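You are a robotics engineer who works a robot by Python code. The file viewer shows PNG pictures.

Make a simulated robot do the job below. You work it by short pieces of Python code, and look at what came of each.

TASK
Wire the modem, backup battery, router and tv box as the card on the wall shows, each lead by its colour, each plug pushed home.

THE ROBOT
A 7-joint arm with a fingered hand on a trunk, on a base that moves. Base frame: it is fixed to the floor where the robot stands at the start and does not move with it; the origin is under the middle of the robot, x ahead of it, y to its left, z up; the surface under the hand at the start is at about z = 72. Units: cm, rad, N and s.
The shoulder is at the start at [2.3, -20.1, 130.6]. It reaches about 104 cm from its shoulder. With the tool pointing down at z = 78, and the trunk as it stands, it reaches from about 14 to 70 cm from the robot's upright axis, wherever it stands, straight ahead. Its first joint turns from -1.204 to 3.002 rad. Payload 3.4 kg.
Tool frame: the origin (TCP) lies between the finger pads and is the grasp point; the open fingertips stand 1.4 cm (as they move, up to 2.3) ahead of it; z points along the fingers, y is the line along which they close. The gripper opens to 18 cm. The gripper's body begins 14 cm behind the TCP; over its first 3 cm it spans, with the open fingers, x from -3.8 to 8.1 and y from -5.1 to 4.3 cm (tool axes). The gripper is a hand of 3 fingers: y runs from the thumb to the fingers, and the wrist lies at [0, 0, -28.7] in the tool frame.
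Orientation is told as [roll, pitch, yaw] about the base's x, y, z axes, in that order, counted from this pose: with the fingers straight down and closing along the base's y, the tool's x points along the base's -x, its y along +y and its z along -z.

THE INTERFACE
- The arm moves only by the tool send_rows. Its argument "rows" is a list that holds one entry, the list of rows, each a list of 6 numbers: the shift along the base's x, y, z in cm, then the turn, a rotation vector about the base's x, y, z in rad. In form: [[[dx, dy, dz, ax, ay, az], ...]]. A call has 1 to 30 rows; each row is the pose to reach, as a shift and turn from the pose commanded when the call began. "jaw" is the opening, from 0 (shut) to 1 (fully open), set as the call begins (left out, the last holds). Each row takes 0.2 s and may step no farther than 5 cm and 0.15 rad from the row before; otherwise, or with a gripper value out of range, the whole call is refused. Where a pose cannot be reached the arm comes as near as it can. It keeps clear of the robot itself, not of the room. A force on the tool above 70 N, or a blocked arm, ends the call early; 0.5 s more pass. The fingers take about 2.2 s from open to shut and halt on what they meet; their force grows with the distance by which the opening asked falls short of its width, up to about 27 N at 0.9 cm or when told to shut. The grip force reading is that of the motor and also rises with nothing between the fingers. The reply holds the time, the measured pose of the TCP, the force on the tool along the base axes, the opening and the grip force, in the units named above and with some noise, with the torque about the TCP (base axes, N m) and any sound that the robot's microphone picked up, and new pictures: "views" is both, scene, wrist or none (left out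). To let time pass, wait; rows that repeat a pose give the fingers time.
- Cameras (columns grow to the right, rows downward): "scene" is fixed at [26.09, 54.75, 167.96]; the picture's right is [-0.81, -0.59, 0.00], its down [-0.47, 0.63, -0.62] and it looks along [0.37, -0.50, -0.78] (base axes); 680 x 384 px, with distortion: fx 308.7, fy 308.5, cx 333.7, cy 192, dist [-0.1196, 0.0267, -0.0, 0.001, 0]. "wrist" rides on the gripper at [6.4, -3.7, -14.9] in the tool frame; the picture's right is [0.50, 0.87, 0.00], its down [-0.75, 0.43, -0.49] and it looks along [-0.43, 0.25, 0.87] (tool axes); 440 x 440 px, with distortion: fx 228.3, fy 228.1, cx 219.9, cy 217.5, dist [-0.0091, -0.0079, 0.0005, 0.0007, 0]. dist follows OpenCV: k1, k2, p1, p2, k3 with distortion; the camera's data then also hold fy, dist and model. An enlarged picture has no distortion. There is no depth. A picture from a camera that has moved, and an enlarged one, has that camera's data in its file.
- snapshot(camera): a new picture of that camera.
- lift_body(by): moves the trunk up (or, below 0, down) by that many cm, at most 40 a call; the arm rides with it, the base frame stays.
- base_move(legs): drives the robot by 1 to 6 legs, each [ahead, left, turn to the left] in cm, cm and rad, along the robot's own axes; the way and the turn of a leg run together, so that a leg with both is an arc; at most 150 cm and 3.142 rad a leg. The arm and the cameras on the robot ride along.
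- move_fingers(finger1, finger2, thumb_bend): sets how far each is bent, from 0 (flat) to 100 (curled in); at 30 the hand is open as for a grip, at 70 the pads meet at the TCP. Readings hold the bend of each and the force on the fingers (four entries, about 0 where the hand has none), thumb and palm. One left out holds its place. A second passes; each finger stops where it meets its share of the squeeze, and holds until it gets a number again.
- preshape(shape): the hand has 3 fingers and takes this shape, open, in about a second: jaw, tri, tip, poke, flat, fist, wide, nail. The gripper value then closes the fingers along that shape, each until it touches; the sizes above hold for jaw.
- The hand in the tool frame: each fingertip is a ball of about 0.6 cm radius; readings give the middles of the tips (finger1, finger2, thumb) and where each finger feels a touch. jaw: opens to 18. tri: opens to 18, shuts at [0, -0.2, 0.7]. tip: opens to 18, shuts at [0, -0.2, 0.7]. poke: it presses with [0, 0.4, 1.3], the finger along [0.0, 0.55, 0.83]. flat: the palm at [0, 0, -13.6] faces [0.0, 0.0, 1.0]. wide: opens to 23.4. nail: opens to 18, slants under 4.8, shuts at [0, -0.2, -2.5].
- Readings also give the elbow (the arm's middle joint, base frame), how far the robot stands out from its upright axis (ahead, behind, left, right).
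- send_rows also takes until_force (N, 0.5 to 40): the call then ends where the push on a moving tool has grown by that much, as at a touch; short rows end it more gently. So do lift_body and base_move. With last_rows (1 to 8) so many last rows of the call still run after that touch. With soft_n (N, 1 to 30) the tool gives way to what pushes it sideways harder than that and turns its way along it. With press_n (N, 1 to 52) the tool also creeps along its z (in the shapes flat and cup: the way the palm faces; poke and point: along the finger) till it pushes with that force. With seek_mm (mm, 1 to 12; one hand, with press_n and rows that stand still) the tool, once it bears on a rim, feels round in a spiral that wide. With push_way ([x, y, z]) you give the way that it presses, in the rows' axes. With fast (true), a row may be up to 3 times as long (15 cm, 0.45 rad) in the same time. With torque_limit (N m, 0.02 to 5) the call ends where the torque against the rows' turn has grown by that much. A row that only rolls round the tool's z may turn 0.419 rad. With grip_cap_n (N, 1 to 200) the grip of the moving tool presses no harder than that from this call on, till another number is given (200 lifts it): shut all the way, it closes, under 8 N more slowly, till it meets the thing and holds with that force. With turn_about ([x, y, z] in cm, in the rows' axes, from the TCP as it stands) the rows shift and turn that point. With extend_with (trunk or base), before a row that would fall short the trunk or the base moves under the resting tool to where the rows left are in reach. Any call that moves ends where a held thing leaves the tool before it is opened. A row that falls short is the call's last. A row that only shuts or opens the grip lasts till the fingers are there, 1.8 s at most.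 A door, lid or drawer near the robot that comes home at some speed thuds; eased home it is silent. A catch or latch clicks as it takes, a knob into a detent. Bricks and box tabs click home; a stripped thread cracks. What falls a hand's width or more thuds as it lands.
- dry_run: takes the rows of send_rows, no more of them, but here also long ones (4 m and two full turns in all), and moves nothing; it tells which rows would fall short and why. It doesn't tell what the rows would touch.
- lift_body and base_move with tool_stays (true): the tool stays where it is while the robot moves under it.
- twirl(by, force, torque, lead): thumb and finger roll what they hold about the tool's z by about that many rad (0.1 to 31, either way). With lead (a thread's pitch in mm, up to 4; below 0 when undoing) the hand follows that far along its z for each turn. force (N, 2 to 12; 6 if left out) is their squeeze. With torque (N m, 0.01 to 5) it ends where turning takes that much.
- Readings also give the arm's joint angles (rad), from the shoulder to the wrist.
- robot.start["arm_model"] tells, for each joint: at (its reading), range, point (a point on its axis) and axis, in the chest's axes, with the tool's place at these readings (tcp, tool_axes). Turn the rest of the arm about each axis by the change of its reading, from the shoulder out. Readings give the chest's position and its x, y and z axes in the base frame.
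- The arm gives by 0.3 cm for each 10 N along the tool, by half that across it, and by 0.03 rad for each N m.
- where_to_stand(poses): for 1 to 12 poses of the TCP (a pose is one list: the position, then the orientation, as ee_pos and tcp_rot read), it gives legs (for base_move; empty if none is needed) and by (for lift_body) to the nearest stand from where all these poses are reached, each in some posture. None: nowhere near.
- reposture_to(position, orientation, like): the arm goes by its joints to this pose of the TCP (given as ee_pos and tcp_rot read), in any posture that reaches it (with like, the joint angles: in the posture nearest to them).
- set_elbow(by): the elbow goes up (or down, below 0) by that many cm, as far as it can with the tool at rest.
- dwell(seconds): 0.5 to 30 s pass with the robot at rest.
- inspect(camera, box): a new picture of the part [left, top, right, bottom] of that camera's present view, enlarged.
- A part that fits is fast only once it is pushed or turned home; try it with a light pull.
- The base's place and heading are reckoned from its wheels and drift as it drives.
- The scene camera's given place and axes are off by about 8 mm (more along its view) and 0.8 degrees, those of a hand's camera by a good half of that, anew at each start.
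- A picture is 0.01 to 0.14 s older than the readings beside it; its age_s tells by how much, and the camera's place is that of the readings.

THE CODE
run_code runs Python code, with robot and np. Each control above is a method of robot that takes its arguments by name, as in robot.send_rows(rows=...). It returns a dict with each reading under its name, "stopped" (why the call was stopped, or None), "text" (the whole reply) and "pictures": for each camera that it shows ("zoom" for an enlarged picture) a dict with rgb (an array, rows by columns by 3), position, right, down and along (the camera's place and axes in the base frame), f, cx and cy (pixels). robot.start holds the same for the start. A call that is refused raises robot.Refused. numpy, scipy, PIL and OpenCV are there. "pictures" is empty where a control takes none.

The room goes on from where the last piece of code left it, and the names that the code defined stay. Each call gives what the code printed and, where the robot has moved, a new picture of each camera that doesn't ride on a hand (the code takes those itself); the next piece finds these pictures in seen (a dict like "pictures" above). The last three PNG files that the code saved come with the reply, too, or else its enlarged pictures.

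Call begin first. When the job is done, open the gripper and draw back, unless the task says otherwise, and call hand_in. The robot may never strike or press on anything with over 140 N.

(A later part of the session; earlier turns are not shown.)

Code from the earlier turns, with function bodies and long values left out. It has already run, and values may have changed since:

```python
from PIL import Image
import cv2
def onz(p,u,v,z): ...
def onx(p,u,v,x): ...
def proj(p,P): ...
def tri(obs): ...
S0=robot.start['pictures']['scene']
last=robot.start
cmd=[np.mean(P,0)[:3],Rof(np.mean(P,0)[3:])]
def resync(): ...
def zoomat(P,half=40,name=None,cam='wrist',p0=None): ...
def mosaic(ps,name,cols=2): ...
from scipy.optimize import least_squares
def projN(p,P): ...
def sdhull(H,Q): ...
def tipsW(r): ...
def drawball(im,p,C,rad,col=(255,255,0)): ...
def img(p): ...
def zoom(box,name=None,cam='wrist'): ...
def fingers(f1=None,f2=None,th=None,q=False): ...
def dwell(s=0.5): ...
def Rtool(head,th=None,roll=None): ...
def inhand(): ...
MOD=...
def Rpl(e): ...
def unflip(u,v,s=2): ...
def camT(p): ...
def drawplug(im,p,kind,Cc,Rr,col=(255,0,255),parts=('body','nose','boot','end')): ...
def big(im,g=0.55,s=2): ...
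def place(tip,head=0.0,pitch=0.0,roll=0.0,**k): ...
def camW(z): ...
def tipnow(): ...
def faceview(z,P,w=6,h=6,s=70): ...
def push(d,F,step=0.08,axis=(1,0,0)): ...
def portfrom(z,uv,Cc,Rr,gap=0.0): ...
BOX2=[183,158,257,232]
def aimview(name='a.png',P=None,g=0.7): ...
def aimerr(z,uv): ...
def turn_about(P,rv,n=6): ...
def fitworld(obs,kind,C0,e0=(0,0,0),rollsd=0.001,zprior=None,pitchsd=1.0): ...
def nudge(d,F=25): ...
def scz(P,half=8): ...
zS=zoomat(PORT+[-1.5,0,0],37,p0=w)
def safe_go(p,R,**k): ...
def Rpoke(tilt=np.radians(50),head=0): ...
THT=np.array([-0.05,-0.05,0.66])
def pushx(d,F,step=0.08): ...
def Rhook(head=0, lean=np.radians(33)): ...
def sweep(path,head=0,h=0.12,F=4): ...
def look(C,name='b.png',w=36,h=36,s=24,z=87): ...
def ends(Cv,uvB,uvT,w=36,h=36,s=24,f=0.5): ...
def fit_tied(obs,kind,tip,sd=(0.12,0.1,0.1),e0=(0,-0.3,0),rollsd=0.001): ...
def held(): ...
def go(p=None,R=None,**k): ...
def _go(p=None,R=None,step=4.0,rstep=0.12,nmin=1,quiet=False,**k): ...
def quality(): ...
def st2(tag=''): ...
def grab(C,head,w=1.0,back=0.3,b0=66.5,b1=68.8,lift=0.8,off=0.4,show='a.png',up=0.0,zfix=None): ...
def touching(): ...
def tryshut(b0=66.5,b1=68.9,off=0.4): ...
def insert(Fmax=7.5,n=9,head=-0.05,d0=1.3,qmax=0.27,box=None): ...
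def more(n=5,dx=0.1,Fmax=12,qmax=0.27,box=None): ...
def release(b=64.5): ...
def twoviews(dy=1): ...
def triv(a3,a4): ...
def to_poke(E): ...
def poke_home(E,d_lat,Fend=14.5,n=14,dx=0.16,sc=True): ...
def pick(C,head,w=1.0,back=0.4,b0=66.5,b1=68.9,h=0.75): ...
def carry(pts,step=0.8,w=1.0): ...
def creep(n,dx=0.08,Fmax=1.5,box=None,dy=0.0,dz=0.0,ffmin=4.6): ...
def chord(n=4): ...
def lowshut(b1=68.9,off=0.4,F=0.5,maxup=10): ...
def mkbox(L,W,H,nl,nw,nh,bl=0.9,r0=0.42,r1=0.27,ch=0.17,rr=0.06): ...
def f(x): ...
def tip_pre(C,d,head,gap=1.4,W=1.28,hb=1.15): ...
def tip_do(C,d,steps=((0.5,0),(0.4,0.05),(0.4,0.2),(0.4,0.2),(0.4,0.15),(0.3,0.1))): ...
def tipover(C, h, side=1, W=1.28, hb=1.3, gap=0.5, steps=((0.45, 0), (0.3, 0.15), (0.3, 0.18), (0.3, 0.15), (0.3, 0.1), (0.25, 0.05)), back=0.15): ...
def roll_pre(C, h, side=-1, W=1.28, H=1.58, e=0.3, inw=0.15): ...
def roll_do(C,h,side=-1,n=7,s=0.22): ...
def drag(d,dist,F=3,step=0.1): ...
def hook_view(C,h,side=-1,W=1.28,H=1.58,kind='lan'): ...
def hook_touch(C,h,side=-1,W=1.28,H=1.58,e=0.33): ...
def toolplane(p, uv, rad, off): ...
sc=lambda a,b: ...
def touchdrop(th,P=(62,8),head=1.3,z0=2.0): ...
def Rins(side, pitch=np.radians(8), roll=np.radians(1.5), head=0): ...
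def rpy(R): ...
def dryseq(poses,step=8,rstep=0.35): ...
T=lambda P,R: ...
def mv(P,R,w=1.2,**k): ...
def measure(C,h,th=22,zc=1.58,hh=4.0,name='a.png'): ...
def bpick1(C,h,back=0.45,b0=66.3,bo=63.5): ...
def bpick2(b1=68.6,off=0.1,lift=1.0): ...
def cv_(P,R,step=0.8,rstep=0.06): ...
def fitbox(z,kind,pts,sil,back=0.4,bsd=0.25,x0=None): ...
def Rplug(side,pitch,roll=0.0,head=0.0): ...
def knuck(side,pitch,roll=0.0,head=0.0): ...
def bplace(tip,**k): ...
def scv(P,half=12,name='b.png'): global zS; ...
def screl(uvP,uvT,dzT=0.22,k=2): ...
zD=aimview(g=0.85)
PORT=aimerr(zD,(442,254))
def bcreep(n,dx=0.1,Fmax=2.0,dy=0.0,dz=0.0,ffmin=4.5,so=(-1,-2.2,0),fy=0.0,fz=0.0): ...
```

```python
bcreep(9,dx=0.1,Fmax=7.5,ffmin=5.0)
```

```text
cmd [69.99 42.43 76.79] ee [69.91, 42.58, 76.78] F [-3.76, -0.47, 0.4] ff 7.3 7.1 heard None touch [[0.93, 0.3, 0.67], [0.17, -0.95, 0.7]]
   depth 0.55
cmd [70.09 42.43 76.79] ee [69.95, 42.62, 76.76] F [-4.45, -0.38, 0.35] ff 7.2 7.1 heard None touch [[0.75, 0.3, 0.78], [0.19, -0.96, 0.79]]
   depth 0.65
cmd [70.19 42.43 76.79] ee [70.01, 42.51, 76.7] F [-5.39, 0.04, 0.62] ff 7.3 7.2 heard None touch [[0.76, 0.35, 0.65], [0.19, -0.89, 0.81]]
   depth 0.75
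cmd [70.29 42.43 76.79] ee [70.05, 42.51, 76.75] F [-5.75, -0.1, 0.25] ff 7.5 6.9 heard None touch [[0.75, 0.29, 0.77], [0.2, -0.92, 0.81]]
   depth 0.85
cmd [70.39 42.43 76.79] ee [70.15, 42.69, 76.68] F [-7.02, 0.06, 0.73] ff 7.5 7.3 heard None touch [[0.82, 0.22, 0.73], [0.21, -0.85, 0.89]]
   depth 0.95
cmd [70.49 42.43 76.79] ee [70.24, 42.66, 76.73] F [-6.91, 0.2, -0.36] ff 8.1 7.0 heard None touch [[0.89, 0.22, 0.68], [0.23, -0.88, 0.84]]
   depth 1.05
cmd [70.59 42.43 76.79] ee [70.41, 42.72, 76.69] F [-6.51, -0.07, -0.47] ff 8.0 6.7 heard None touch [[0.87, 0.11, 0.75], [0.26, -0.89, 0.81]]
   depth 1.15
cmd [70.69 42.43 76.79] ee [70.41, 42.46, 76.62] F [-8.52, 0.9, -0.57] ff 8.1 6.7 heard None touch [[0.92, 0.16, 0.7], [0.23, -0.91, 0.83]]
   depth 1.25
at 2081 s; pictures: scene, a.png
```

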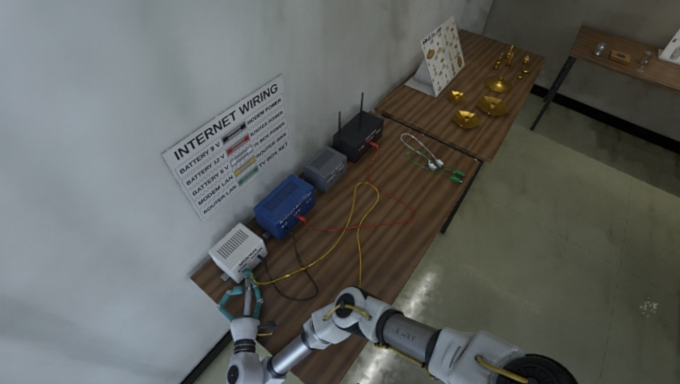

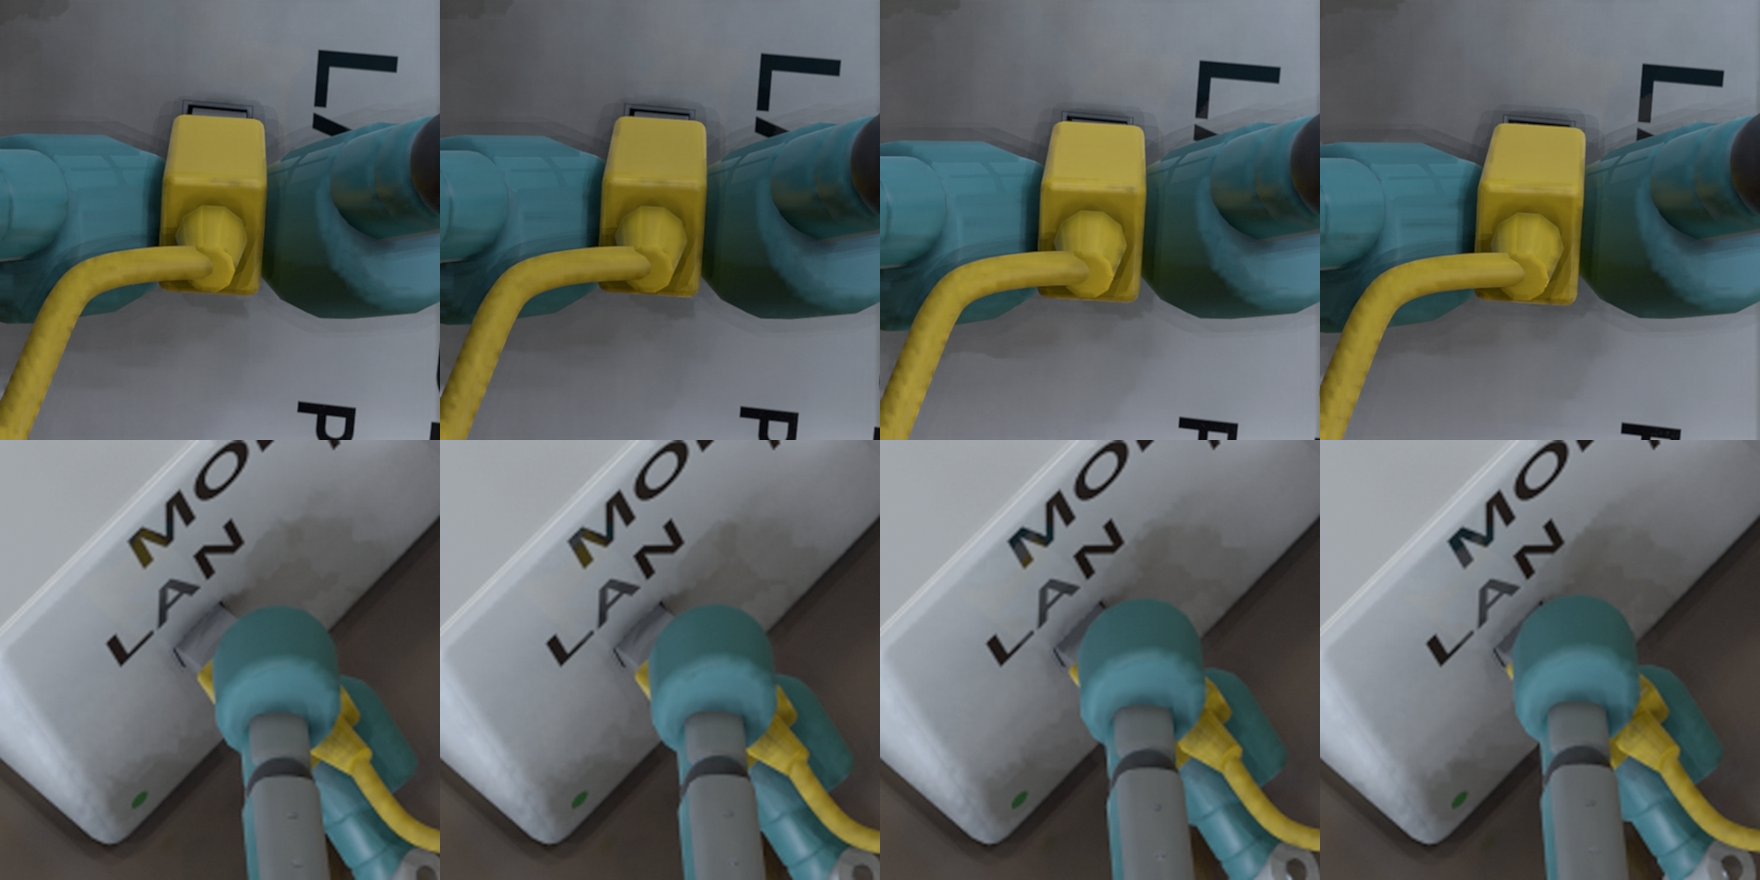

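```python
bcreep(9,dx=0.12,Fmax=13,ffmin=4.0,dz=-0.025)
```

```text
cmd [70.81 42.43 76.76] ee [70.46, 42.61, 76.63] F [-9.42, 0.76, -0.46] ff 8.3 6.7 heard None touch [[0.9, 0.22, 0.68], [0.18, -0.9, 0.79]]
   depth 1.37
cmd [70.93 42.43 76.74] ee [70.61, 42.55, 76.52] F [-9.42, 0.64, -0.45] ff 8.4 6.7 heard None touch [[0.89, 0.24, 0.7], [0.11, -0.84, 0.75]]
   depth 1.49
cmd [71.05 42.43 76.71] ee [71.13, 42.57, 76.64] F [-0.02, 0.23, -0.14] ff 4.8 0.0 heard None touch [[1.12, 0.12, 0.73], None]
   depth 1.61
at 2085 s; pictures: scene, a.png
```

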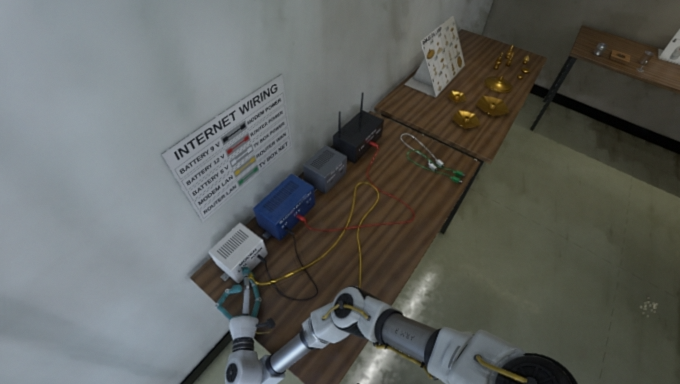

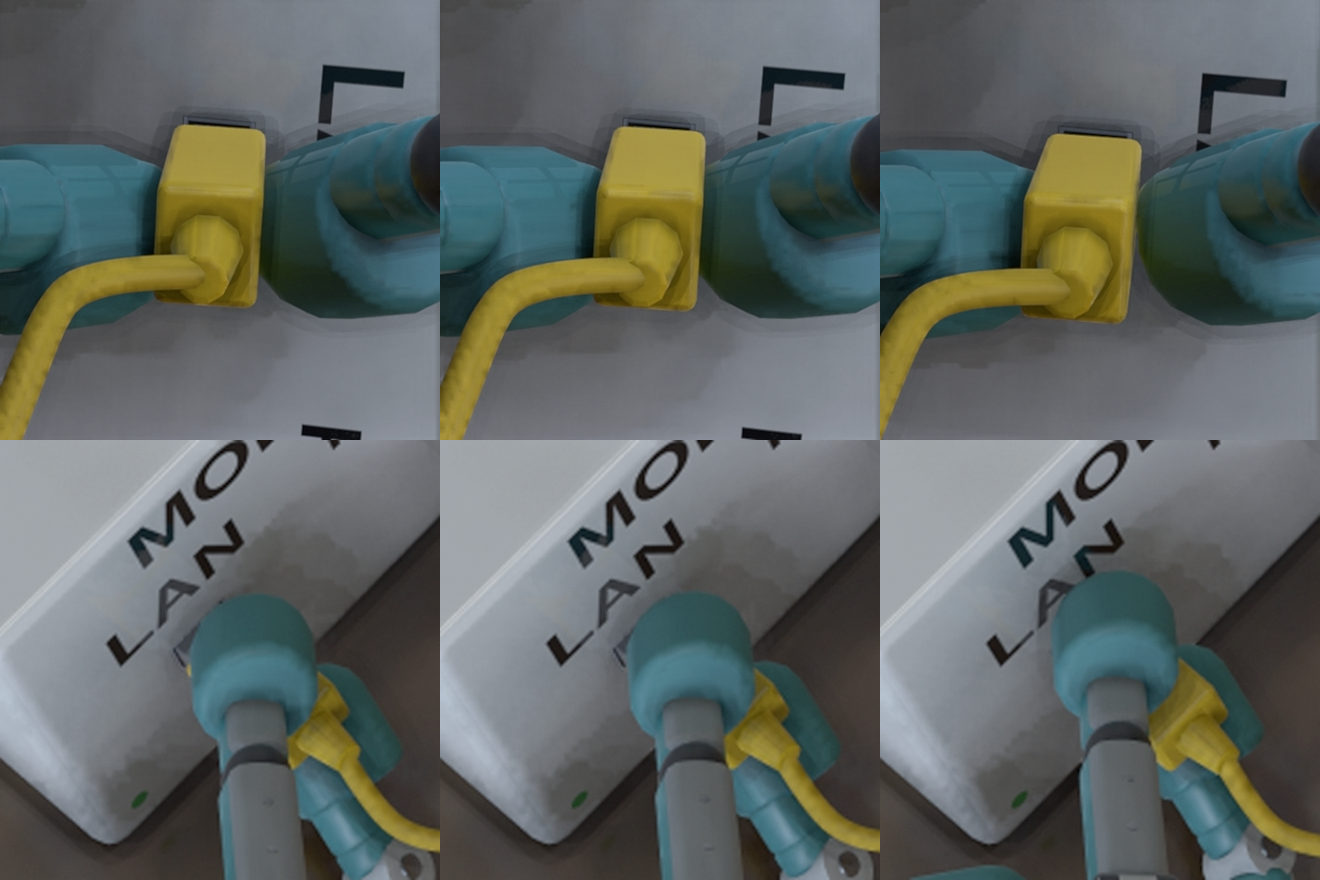

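```python
def brelease(side,bl=67.4):
    if side>0: fingers(bl,None,62,q=True)
    else: fingers(62,None,bl,q=True)
    dwell(); print(last['finger forces'],last['mean force'],last.get('touch')); resync()
    d=np.array([-0.75,0.65*side,0])
    go(cmd[0]+1.2*d,step=0.2,until_force=4,quiet=True); dwell(); print(last['finger forces'],last['mean force'])
    go(cmd[0]+2.5*d+[0,0,0.2],step=0.4,until_force=4,quiet=True); dwell(); print(last['finger forces'],last['mean force'])
    z=zoomat(PORT+[-2,0,0],37); mosaic([big(z['rgb'],0.85),cv2.resize(scv(PORT+[-2.5,-1,0],14,None),(880,880))],'a.png'); return z
z3=brelease(1)
```

```text
[1.2, 0.0, 0.0, 0.0, 0.0, 0.1] [1.15, 1.06, 0.91] [[5.11, 3.55, -6.82], None, None]
STOP stopped in row 3: the force on the tool changed by as much as was asked; the commanded pos
[9.4, 0.0, 0.0, 0.1, 0.1, 0.0] [3.99, -0.91, 3.48]
STOP stopped in row 5: the force on the tool changed by as much as was asked; the commanded pos
[0.1, 0.0, 0.1, 0.0, 0.1, 0.0] [0.35, 0.52, 0.38]
at 2092 s; pictures: scene, a.png
```

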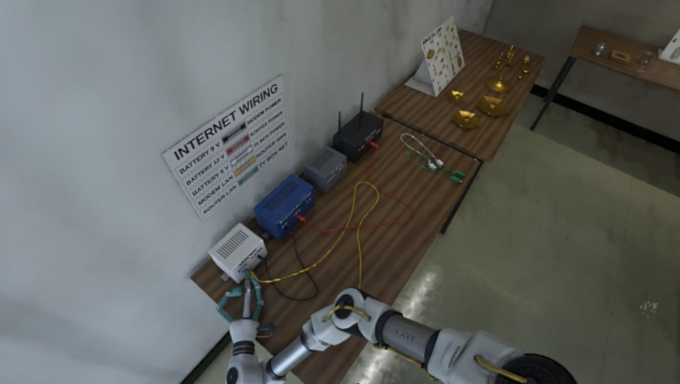

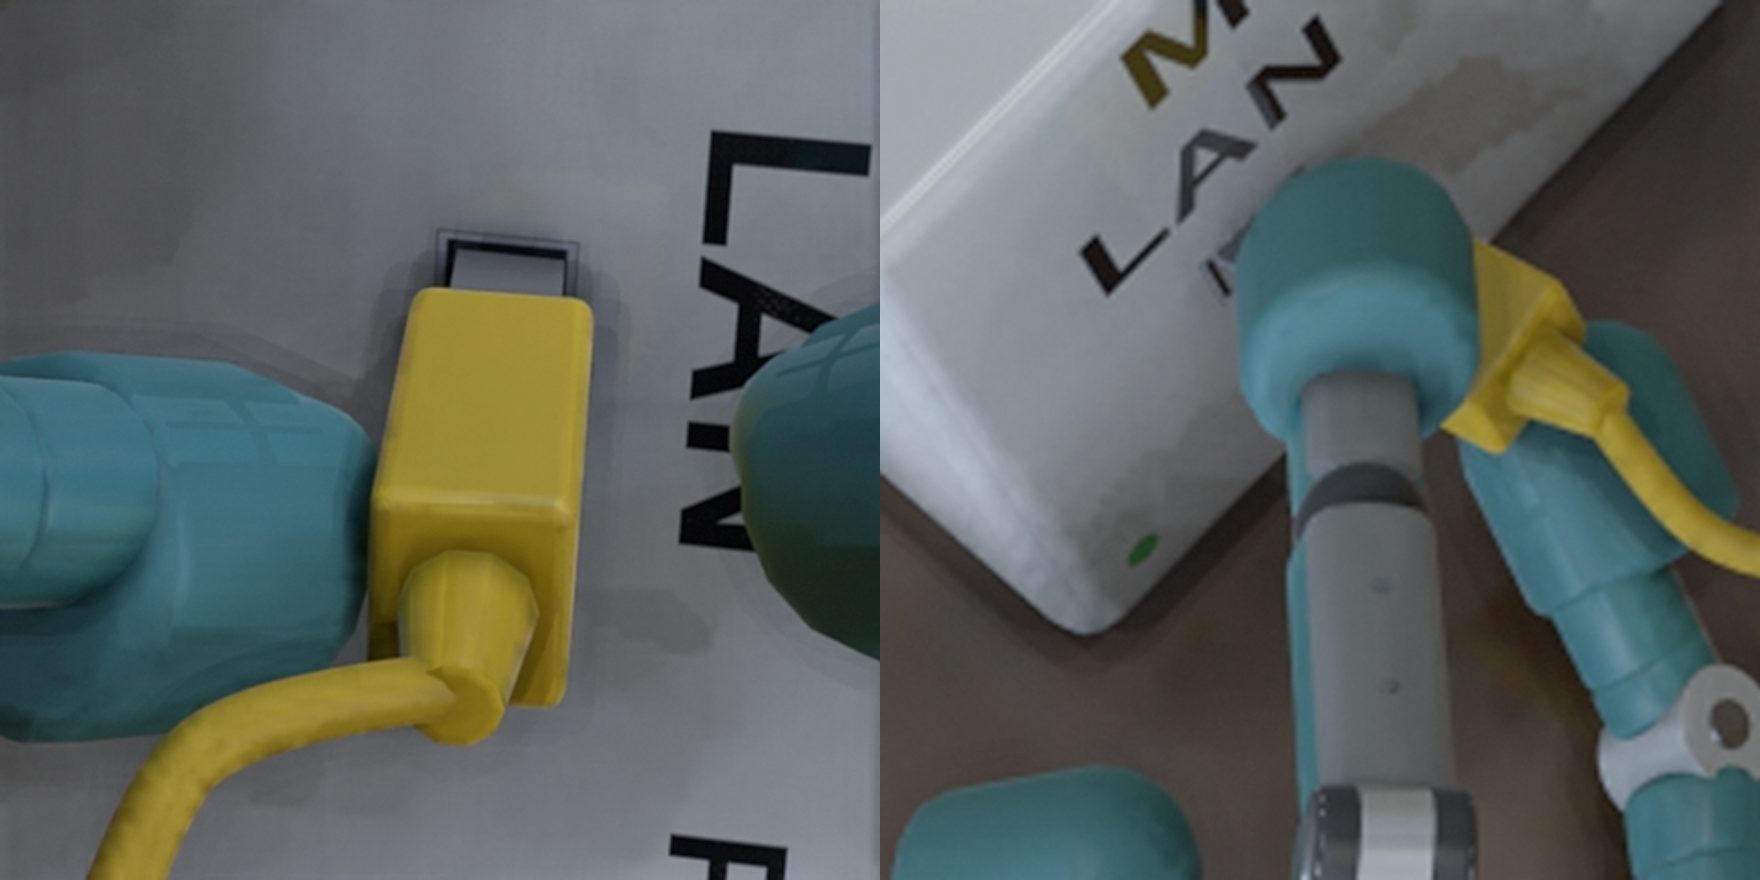

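```python
def bretreat(side,n=3):
    B=tipsW(last)[0 if side>0 else 2]; d=np.array([-0.75,0.65*side,0]); ax=np.cross(d,[0,0,1]); ax/=np.linalg.norm(ax)
    turn_about(B,ax*0.07,4); go(cmd[0]-[0,0,0.12],quiet=True,nmin=2)
    go(cmd[0]+1.5*d,step=0.25,until_force=3,quiet=True); dwell(); print(last['finger forces'],last['mean force'])
    go(cmd[0]+2.5*d+[0,0,0.5],step=0.5,until_force=3,quiet=True); dwell(); print(last['finger forces'],last['mean force'])
    z=zoomat(PORT+[-2,0,0],37); mosaic([big(z['rgb'],0.85),cv2.resize(scv(PORT+[-2.5,-1,0],14,None),(880,880))],'a.png'); return z
z3=bretreat(1)
```

```text
F [0.14, -0.07, 0.15] [0.7, 0.1, 0.0, 0.0, 0.1, 0.0]
[0.0, 0.0, 0.1, 0.0, 0.0, 0.0] [0.12, 0.07, -0.17]
[0.0, 0.0, 0.0, 0.0, 0.0, 0.0] [-0.39, 0.07, -0.13]
at 2100 s; pictures: scene, a.png
```

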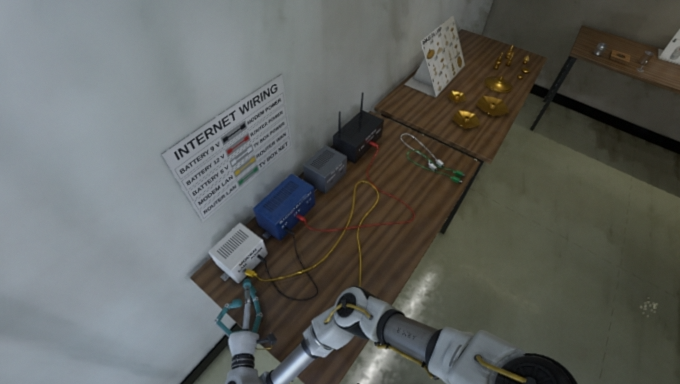

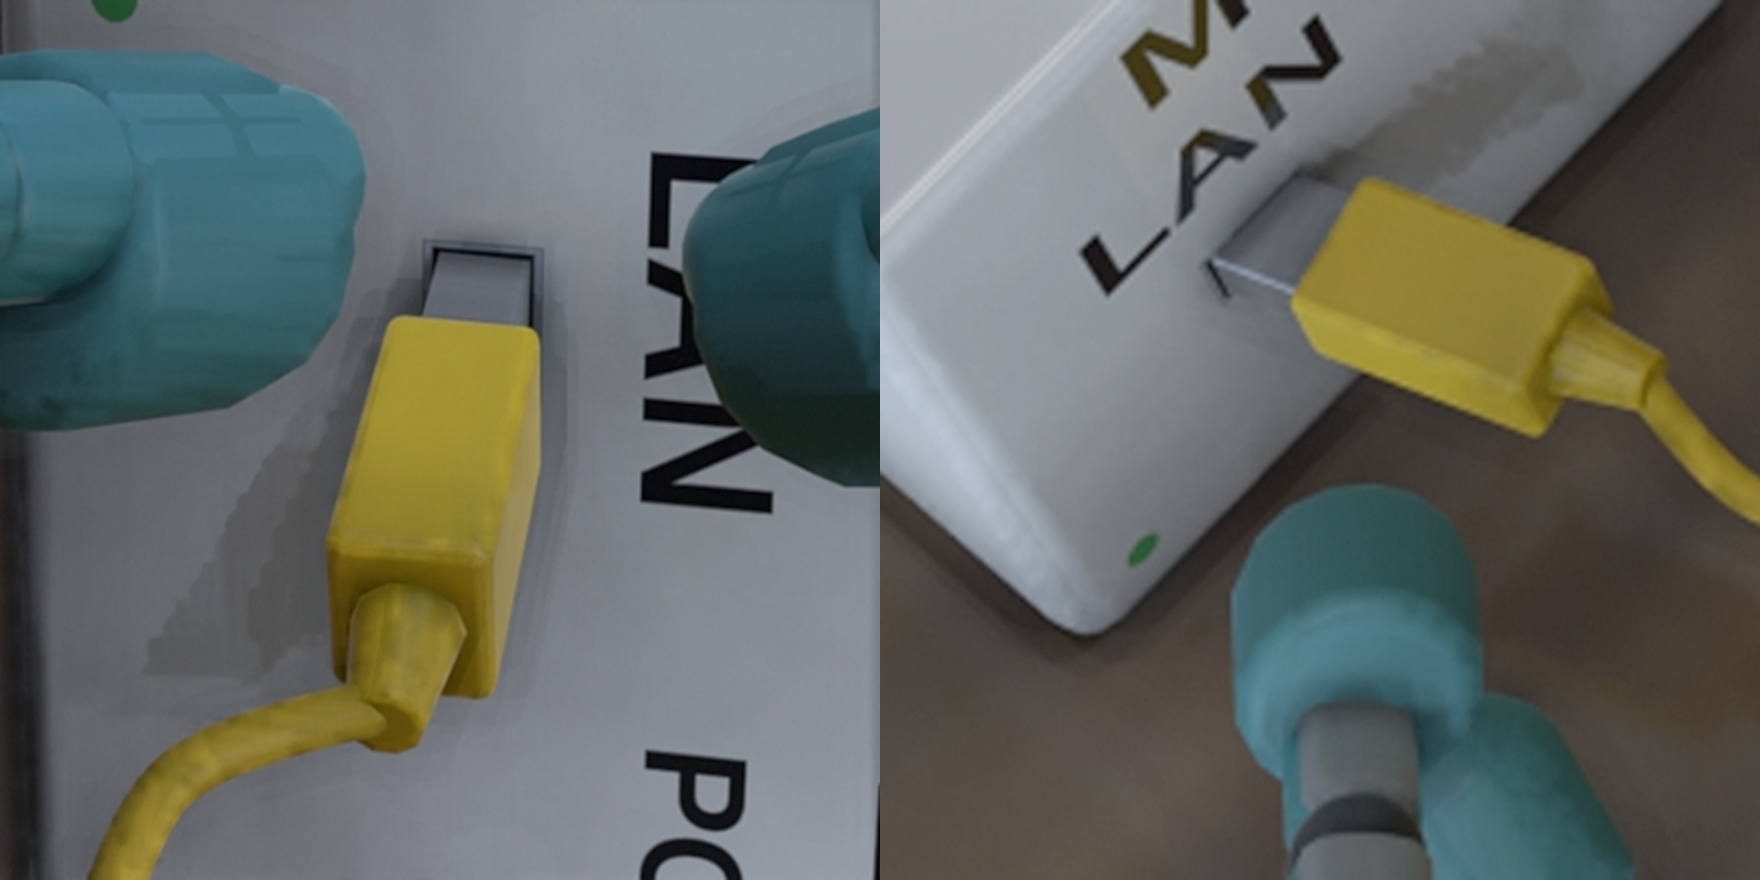

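```python
f=lambda uv,k=880/384:(148+(uv[0]+0.5)/k-0.5,(uv[1]+0.5)/k-0.5)
A=onz(zS,*f((383,233)),76.68); B=onz(zS,*f((773,383)),76.5); print('scene rel',B-A)
Pw=onx(z3,*unflip(481,325),73.0); E=onx(z3,*unflip(388,722),73.0+(B-A)[0]); print(Pw,E,E-Pw)
go(cmd[0]+[-2,2,5],step=1.2,quiet=True,until_force=4)
r=mv([60,46,86],Rtool(0,np.radians(45)))
zQ=to_poke(E); print(last['joint angles'],last['elbow']); scv(PORT+[-3.5,-1,0],14)
```

```text
scene rel [-4.41 -1.29 -0.18]
[73.   41.67 76.56] [68.59 40.37 76.69] [-4.41 -1.3   0.13]
[0.141, -0.042, -0.187, 1.944, -0.178, -1.171, 0.164] [10.05, 41.44, 82.87]
at 2115 s; pictures: scene, a.png, b.png
```

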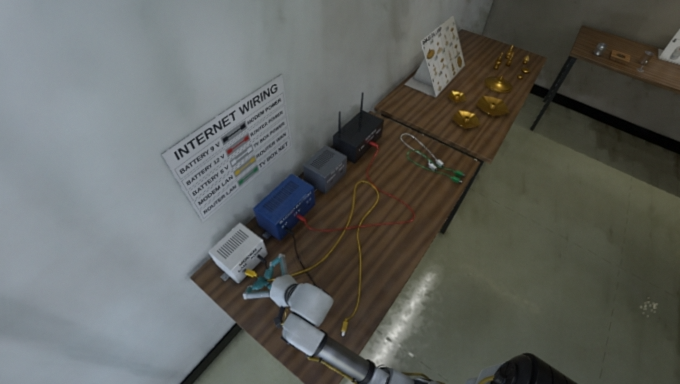

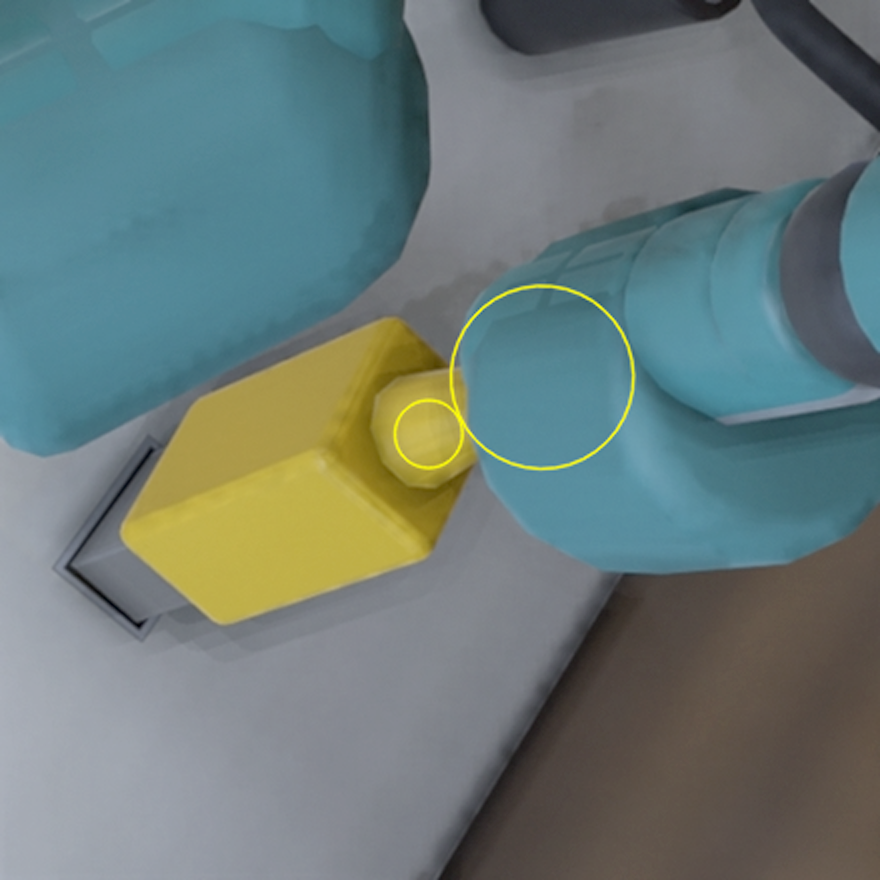

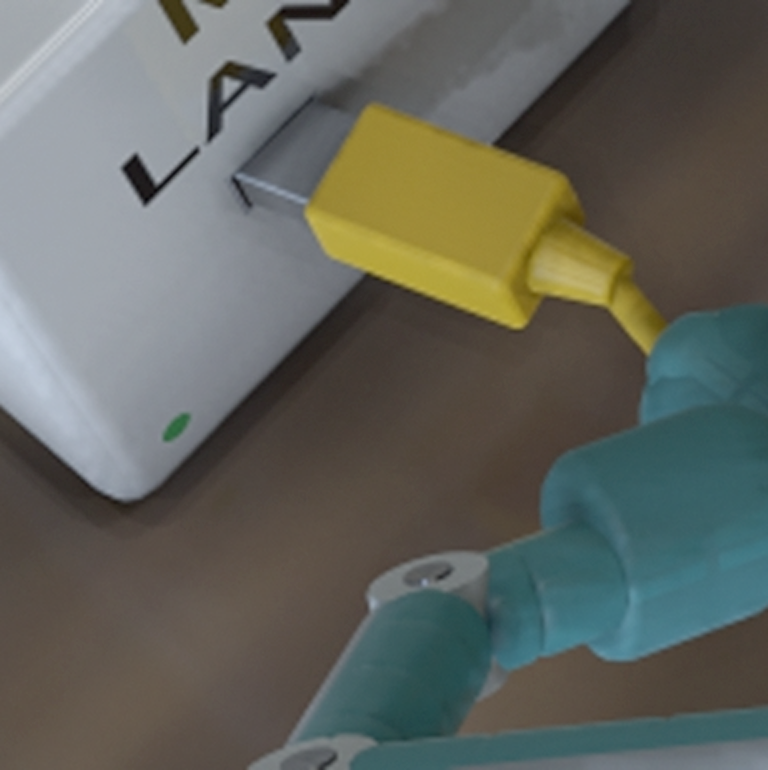

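```python
Pq=onx(zQ,*unflip(148,538),73.0); print('port in this view',Pq)
def fitsock(z,kind,Pq,pts,sil,e0):
    # a plug whose axis passes through the socket's middle: unknown gap, roll, pitch, yaw
    M=MOD[kind]
    def P(x): Rr=Rpl(x[1:4]); return Pq+np.array([0,x[4],x[5]])-Rr[:,0]*(x[0]+M['front']),Rr
    def f(x):
        Cc,Rr=P(x); res=[]; s=z['f']/np.linalg.norm(Cc-z['position'])
        for m,(u,v) in pts: res+=list((projN(z,Cc+Rr@np.array(m,float))[0]-unflip(u,v))/s/0.03)
        for part,(u,v) in sil: res.append(sdhull(projN(z,Cc+M[part]@Rr.T),np.array([unflip(u,v)]))[0]/s/0.02)
        return np.r_[res,(x[:4]-e0)/[0.15,0.15,0.1,0.06],x[4:]/0.06]
    s=least_squares(f,np.r_[e0,0,0]); Cc,Rr=P(s.x); print('gap,roll,pitch,yaw',s.x.round(2).tolist(),'res',s.fun.round(1).tolist())
    return Cc,Rr
Cq,Rq=fitsock(zQ,'lan',Pq,[((-1.4,0,0),(428,428))],[('body',u) for u in [(300,355),(385,319),(195,400),(123,530),(170,580),(222,624),(330,590),(428,555),(455,500)]],np.array([0.9,0,0,0.28]))
E2=Cq-Rq[:,0]*2.32; print(E2,E2-Pq,tipsW(last)[2],cmd[0]+cmd[1]@THT)
im=drawplug(img(zQ),zQ,'lan',Cq,Rq); drawball(im,zQ,tipsW(last)[2],0.6); Image.fromarray(big(im,0.8)).save('a.png')
```

```text
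port in this view [73.   41.12 76.33]
gap,roll,pitch,yaw [0.85, 0.05, 0.0, 0.3, -0.03, 0.01] res [1.7, -0.1, -0.2, -0.7, 0.7, -1.1, 0.0, -0.1, 0.7, 0.1, -2.5, -0.4, 0.4, 0.0, 0.3, -0.5, 0.1]
[68.63 39.74 76.33] [-4.37 -1.38  0.01] [66.17 40.48 77.36] [65.99 40.37 77.39]
at 2115 s; pictures: a.png
```

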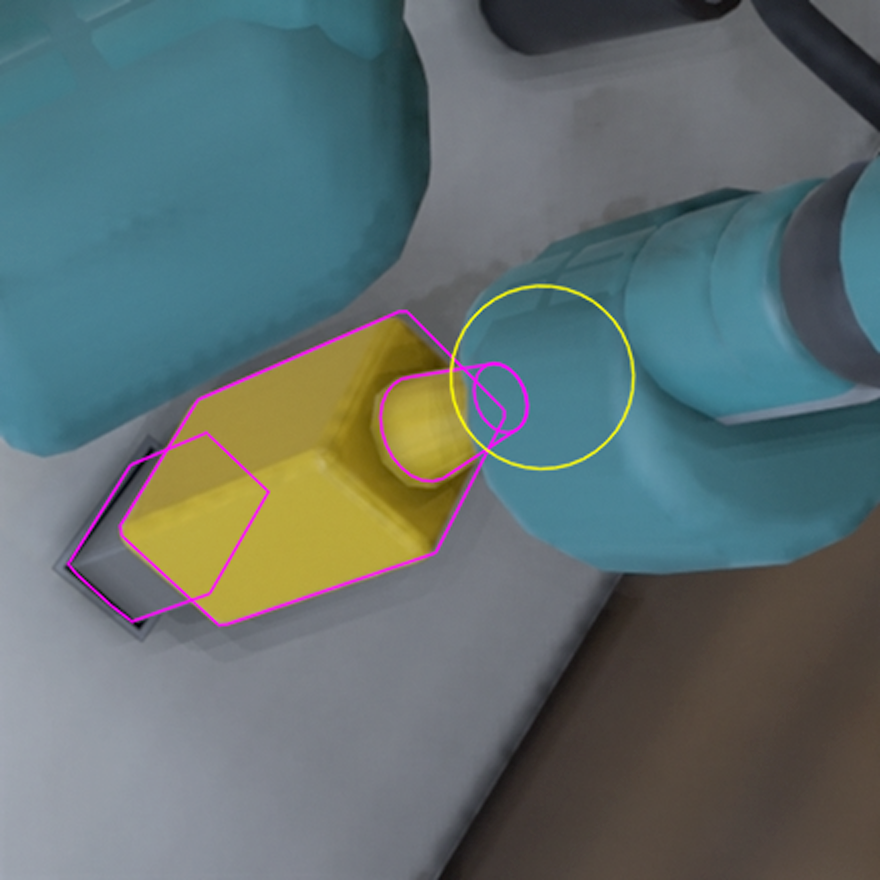

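```python
print(tri([(z3,*unflip(481,325)),(zQ,*unflip(148,538))]),onz(zQ,*unflip(148,538),76.68))
Pq=onx(zQ,*unflip(148,538),72.45)
Cq,Rq=fitsock(zQ,'lan',Pq,[((-1.4,0,0),(428,428))],[('body',u) for u in [(300,355),(385,319),(195,400),(123,530),(170,580),(222,624),(330,590),(428,555),(455,500)]],np.array([0.9,0,0,0.28]))
E2=Cq-Rq[:,0]*2.32; print(Pq,E2,E2-Pq)
dwell(); off=np.mean([np.array(dwell()['ee_pos'])-cmd[0] for i in range(2)],0); print(off); cmd[0]=cmd[0]+off
R=Rpoke(); B=E2+[-0.58,-0.2,0.03]
go(B+[-1.0,-0.1,0]-R@THT,R,step=0.3,quiet=True,until_force=3); dwell()
z=zoomat(E2,37); im=img(z); drawball(im,z,tipsW(last)[2],0.6); drawball(im,z,E2,0.27); mosaic([big(im,0.8),cv2.resize(scv(PORT+[-3.5,-1.5,0],12,None),(880,880))],'a.png')
```

```text
(array([73.53, 41.2 , 76.3 ]), array([0.27, 0.27])) [72.09 41.37 76.68]
gap,roll,pitch,yaw [0.84, 0.13, 0.01, 0.28, -0.05, 0.03] res [1.4, 0.2, -0.8, -0.9, 1.5, -0.9, -0.8, 0.6, 1.0, 0.0, -2.7, -0.4, 0.9, 0.1, -0.1, -0.9, 0.5]
[72.45 41.27 76.54] [68.06 39.98 76.6 ] [-4.39 -1.29  0.06]
[0.09 0.03 0.06]
at 2119 s; pictures: scene, a.png
```

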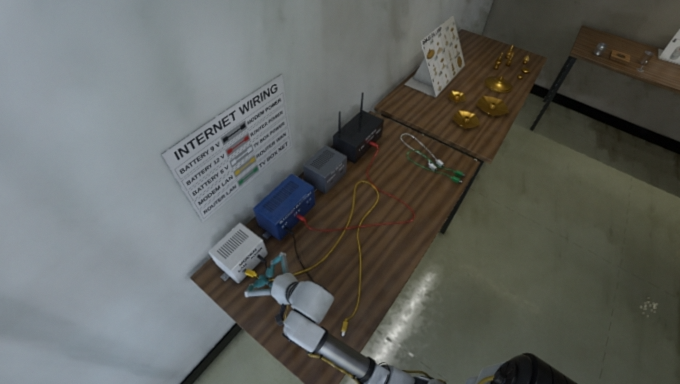

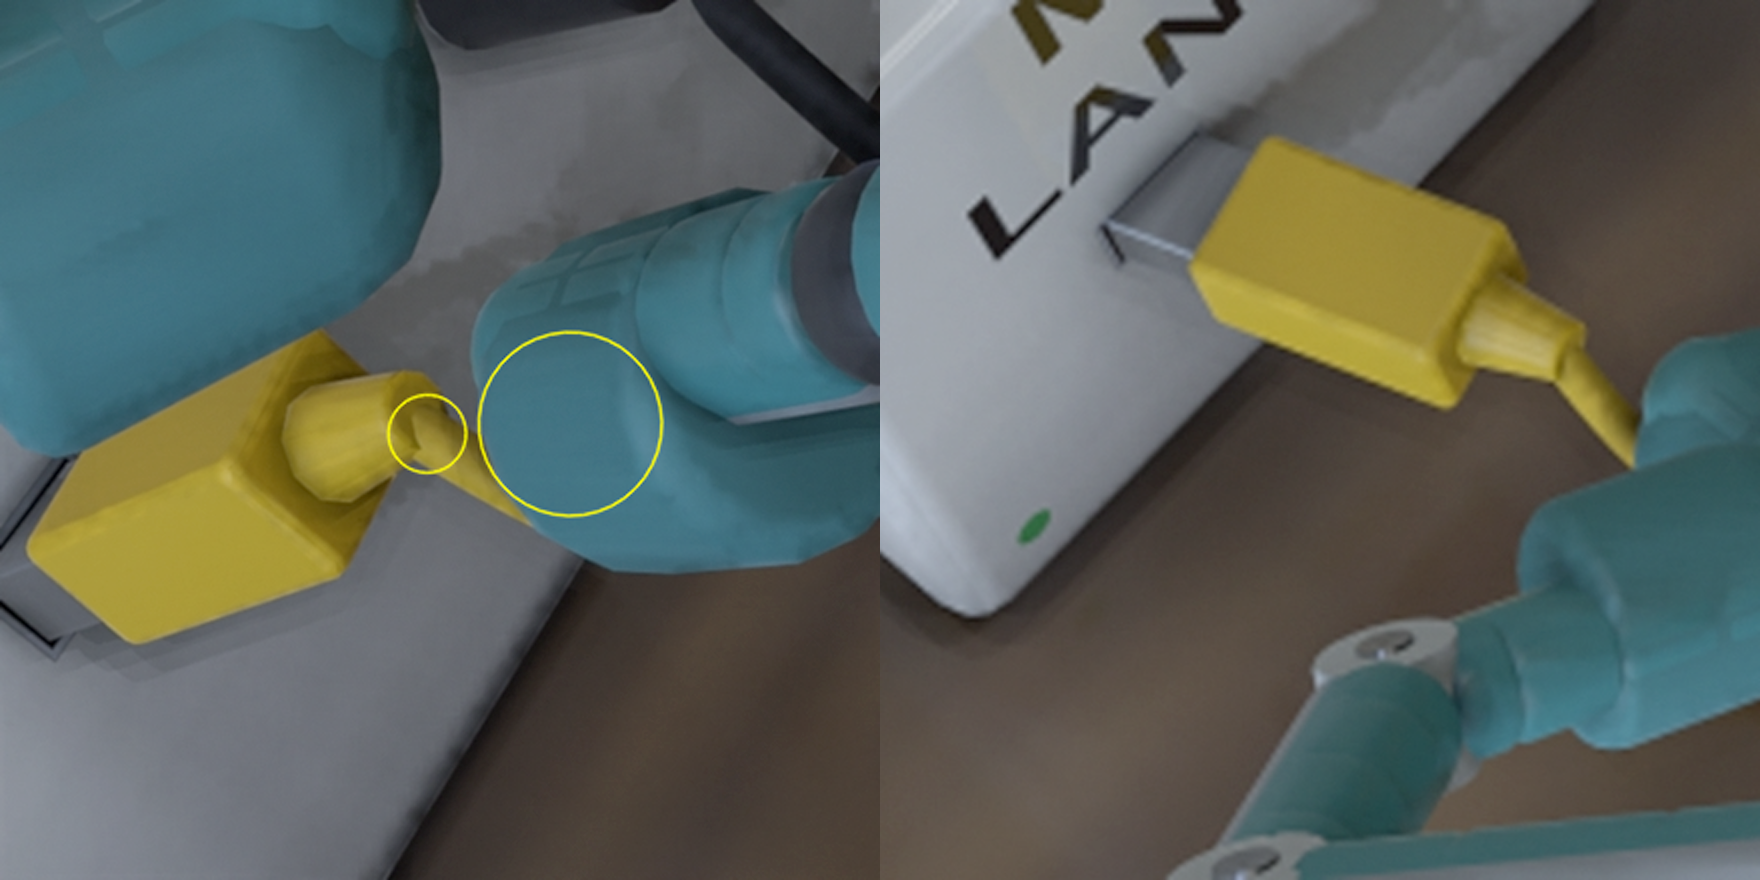

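```python
E3=onx(camW(z),*unflip(420,415),68.1); print(E3,E3-E2)
B=E3+[-0.58,-0.17,0.03]
go(B+[-0.6,-0.05,0]-R@THT,R,step=0.2,quiet=True,until_force=3); dwell()
def steer(rest,n=20,Fend=14.5,dl=0.13,so=(-2.5,-1.5,0),Fs=3.0):
    rest=np.array(rest,float); ss=[scv(PORT+so,12,None)]; x0=last['ee_pos'][0]; snapd=False
    for i in range(n):
        F=-last['mean force'][0]; t=last.get('touch'); touch=bool(t and t[-1] is not None)
        s=np.clip(rest,-dl,dl) if (touch and F>1.2) else np.zeros(2); rest=rest-s
        dx=0.15 if np.abs(rest).max()<0.25 else (0.12 if F<Fs else (0.03 if F<6 else 0.0))
        h=nudge([dx,s[0],s[1]],F=20); ss.append(scv(PORT+so,12,None))
        t=last.get('touch')
        if last['mean force'][0]<-Fend or (h and 'stopped' in h) or (touch and F>2 and not (t and t[-1] is not None)): break
    print('went',last['ee_pos'][0]-x0,'rest',rest)
    k=np.linspace(0,len(ss)-1,min(8,len(ss))).round().astype(int); mosaic([cv2.resize(ss[i],(440,440)) for i in k],'a.png',4); return rest
rest=steer((1.4,0.0),n=12)
```

```text
[68.1  39.96 76.6 ] [ 0.04 -0.01  0.  ]
cmd [66.57 39.79 77.09] ee [66.6, 39.94, 76.97] F [0.15, -0.12, 0.15] ff 0.0 0.0 heard None touch None
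cmd [66.69 39.79 77.09] ee [66.6, 39.79, 77.06] F [-0.05, -0.32, -0.08] ff 0.0 0.1 heard None touch None
cmd [66.81 39.79 77.09] ee [66.78, 39.86, 77.05] F [0.09, -0.27, -0.34] ff 0.0 0.0 heard None touch None
cmd [66.93 39.79 77.09] ee [66.83, 39.77, 77.2] F [-0.51, -0.06, -0.23] ff 0.0 0.1 heard None touch None
cmd [67.05 39.79 77.09] ee [66.93, 39.93, 77.06] F [-1.23, -0.44, 0.09] ff 0.0 0.3 heard None touch None
cmd [67.17 39.79 77.09] ee [67.03, 39.8, 77.1] F [-2.86, -0.92, -0.36] ff 0.1 0.5 heard None touch [None, [0.24, 0.28, 1.16]]
cmd [67.29 39.92 77.09] ee [67.09, 39.88, 77.03] F [-4.2, -0.46, -0.31] ff 0.0 0.9 heard None touch [None, [0.1, 0.26, 1.09]]
cmd [67.32 40.05 77.09] ee [67.0, 40.02, 76.99] F [-5.19, -1.94, -0.62] ff 0.0 1.7 heard None touch [None, [0.09, 0.3, 1.21]]
cmd [67.35 40.18 77.09] ee [67.1, 40.19, 77.11] F [-5.79, -1.53, -0.43] ff 0.0 2.1 heard None touch [None, [0.07, 0.28, 1.13]]
cmd [67.38 40.31 77.09] ee [67.22, 40.37, 77.06] F [-5.06, -0.3, -0.19] ff 0.0 2.3 heard None touch [None, [0.09, 0.34, 1.09]]
cmd [67.41 40.44 77.09] ee [67.16, 40.35, 77.04] F [-5.83, -0.69, -0.58] ff 0.0 2.7 heard None touch [None, [0.12, 0.32, 1.08]]
cmd [67.44 40.57 77.09] ee [67.12, 40.61, 77.05] F [-5.9, -0.71, -0.22] ff 0.1 2.9 heard None touch [None, [-0.02, 0.28, 1.18]]
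went 0.6600000000000108 rest [0.62 0.  ]
at 2137 s; pictures: scene, a.png
```

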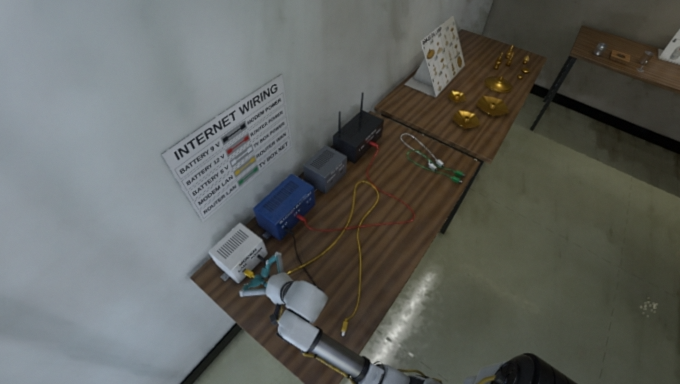

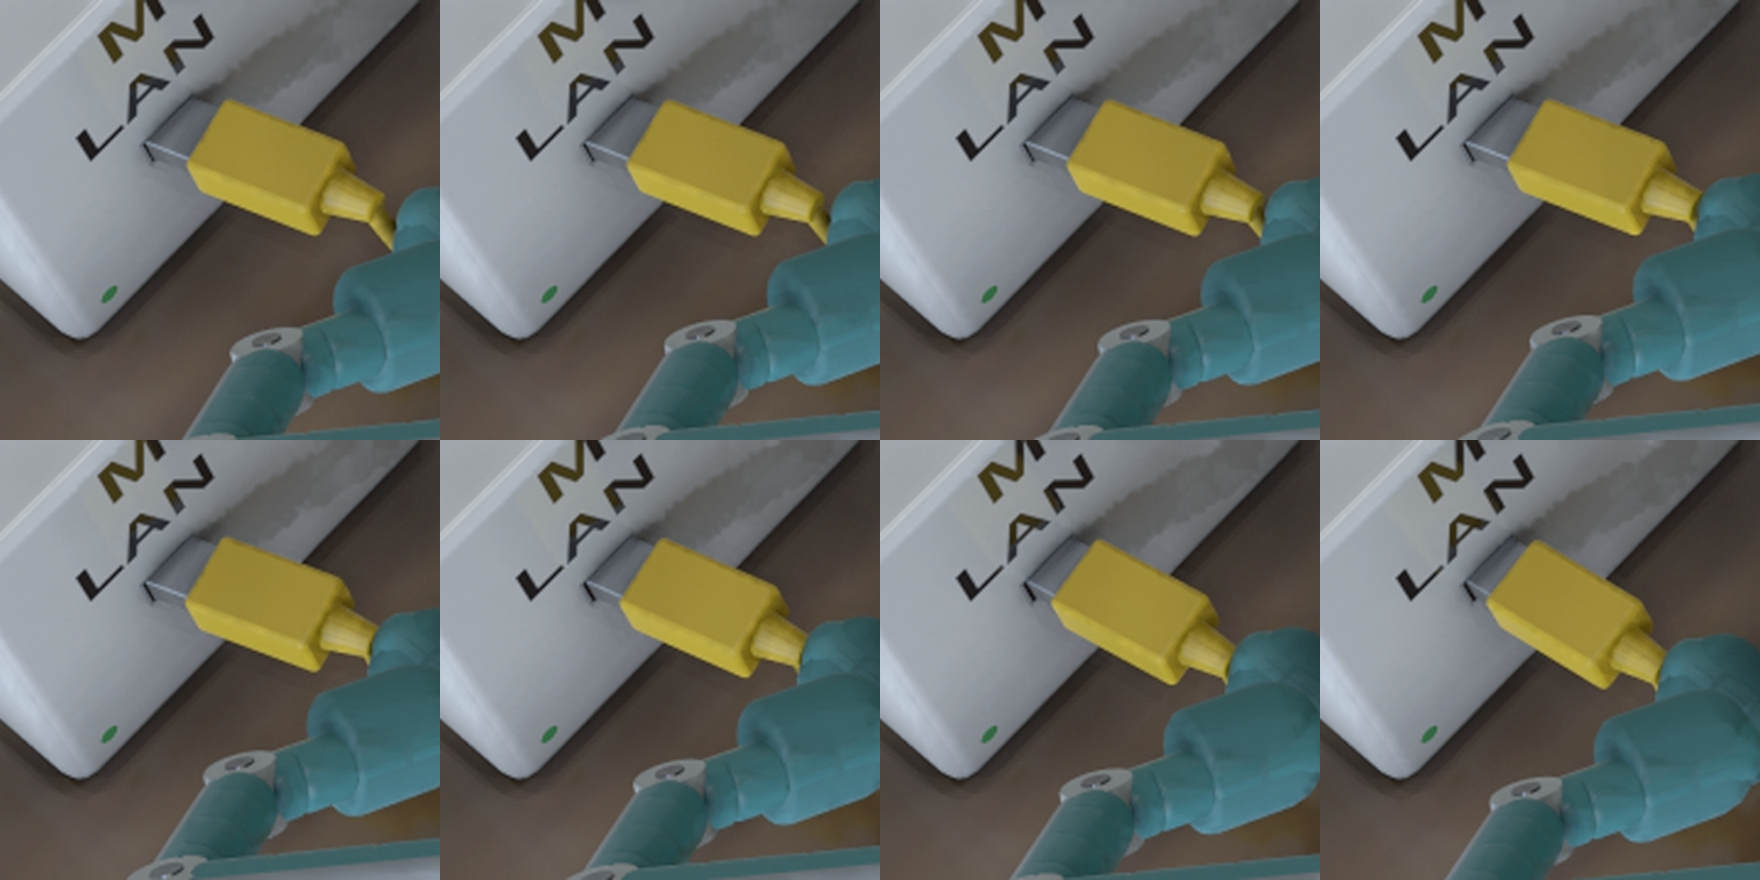

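```python
rest=steer((0.55,0.0),n=16,Fend=16,Fs=6.5)
```

```text
cmd [67.56 40.7  77.09] ee [67.24, 40.85, 77.08] F [-6.7, -1.11, -0.49] ff 0.0 3.2 heard None touch [None, [0.06, 0.3, 1.07]]
cmd [67.56 40.83 77.09] ee [67.38, 40.96, 77.08] F [-6.82, -0.91, -0.2] ff 0.0 3.3 heard None touch [None, [0.11, 0.33, 1.05]]
cmd [67.71 40.96 77.09] ee [67.4, 41.07, 77.0] F [-8.47, -1.18, -0.42] ff 0.0 4.0 heard None touch [None, [0.09, 0.37, 1.13]]
cmd [67.86 41.09 77.09] ee [67.48, 41.08, 76.99] F [-10.11, -0.42, -0.5] ff 0.0 6.5 heard None touch [None, [0.08, 0.28, 1.07]]
cmd [68.01 41.12 77.09] ee [67.66, 41.21, 76.99] F [-7.98, -0.18, -0.81] ff 0.0 4.5 heard snap touch [None, [0.16, 0.35, 1.08]]
cmd [68.16 41.12 77.09] ee [67.76, 41.21, 77.01] F [-7.37, -0.49, -0.84] ff 0.0 4.8 heard None touch [None, [0.1, 0.13, 0.99]]
cmd [68.31 41.12 77.09] ee [67.92, 41.2, 77.1] F [-10.79, -0.73, -0.12] ff 0.1 7.1 heard None touch [None, [0.12, 0.17, 0.98]]
cmd [68.46 41.12 77.09] ee [67.94, 41.19, 77.1] F [-13.52, -0.65, -0.17] ff 0.0 9.1 heard None touch [None, [0.11, 0.24, 0.97]]
cmd [68.61 41.12 77.09] ee [68.45, 40.96, 77.14] F [-4.02, -3.77, 0.06] ff 0.0 6.6 heard None touch [None, [0.3, 0.46, 1.18]]
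cmd [68.76 41.12 77.09] ee [68.66, 41.1, 77.3] F [-2.99, -3.52, 2.62] ff 0.0 6.8 heard None touch [None, [0.28, 0.05, 1.11]]
cmd [68.91 41.12 77.09] ee [68.71, 40.97, 77.2] F [-5.52, -3.74, 3.66] ff 0.0 8.0 heard None touch [None, [0.31, -0.04, 1.0]]
cmd [69.06 41.12 77.09] ee [68.56, 41.09, 77.31] F [-8.09, -3.72, 3.52] ff 0.1 10.5 heard None touch [None, [0.19, -0.02, 1.26]]
cmd [69.21 41.12 77.09] ee [68.57, 41.07, 77.33] F [-12.8, -4.26, 3.53] ff 0.1 15.7 heard None touch [None, [0.24, -0.08, 1.36]]
cmd [69.36 41.12 77.09] ee [68.81, 41.06, 77.2] F [-16.25, -4.28, 2.93] ff 0.0 19.0 heard None touch [None, [0.21, -0.09, 1.2]]
went 1.6899999999999977 rest [0. 0.]
at 2158 s; pictures: scene, a.png
```

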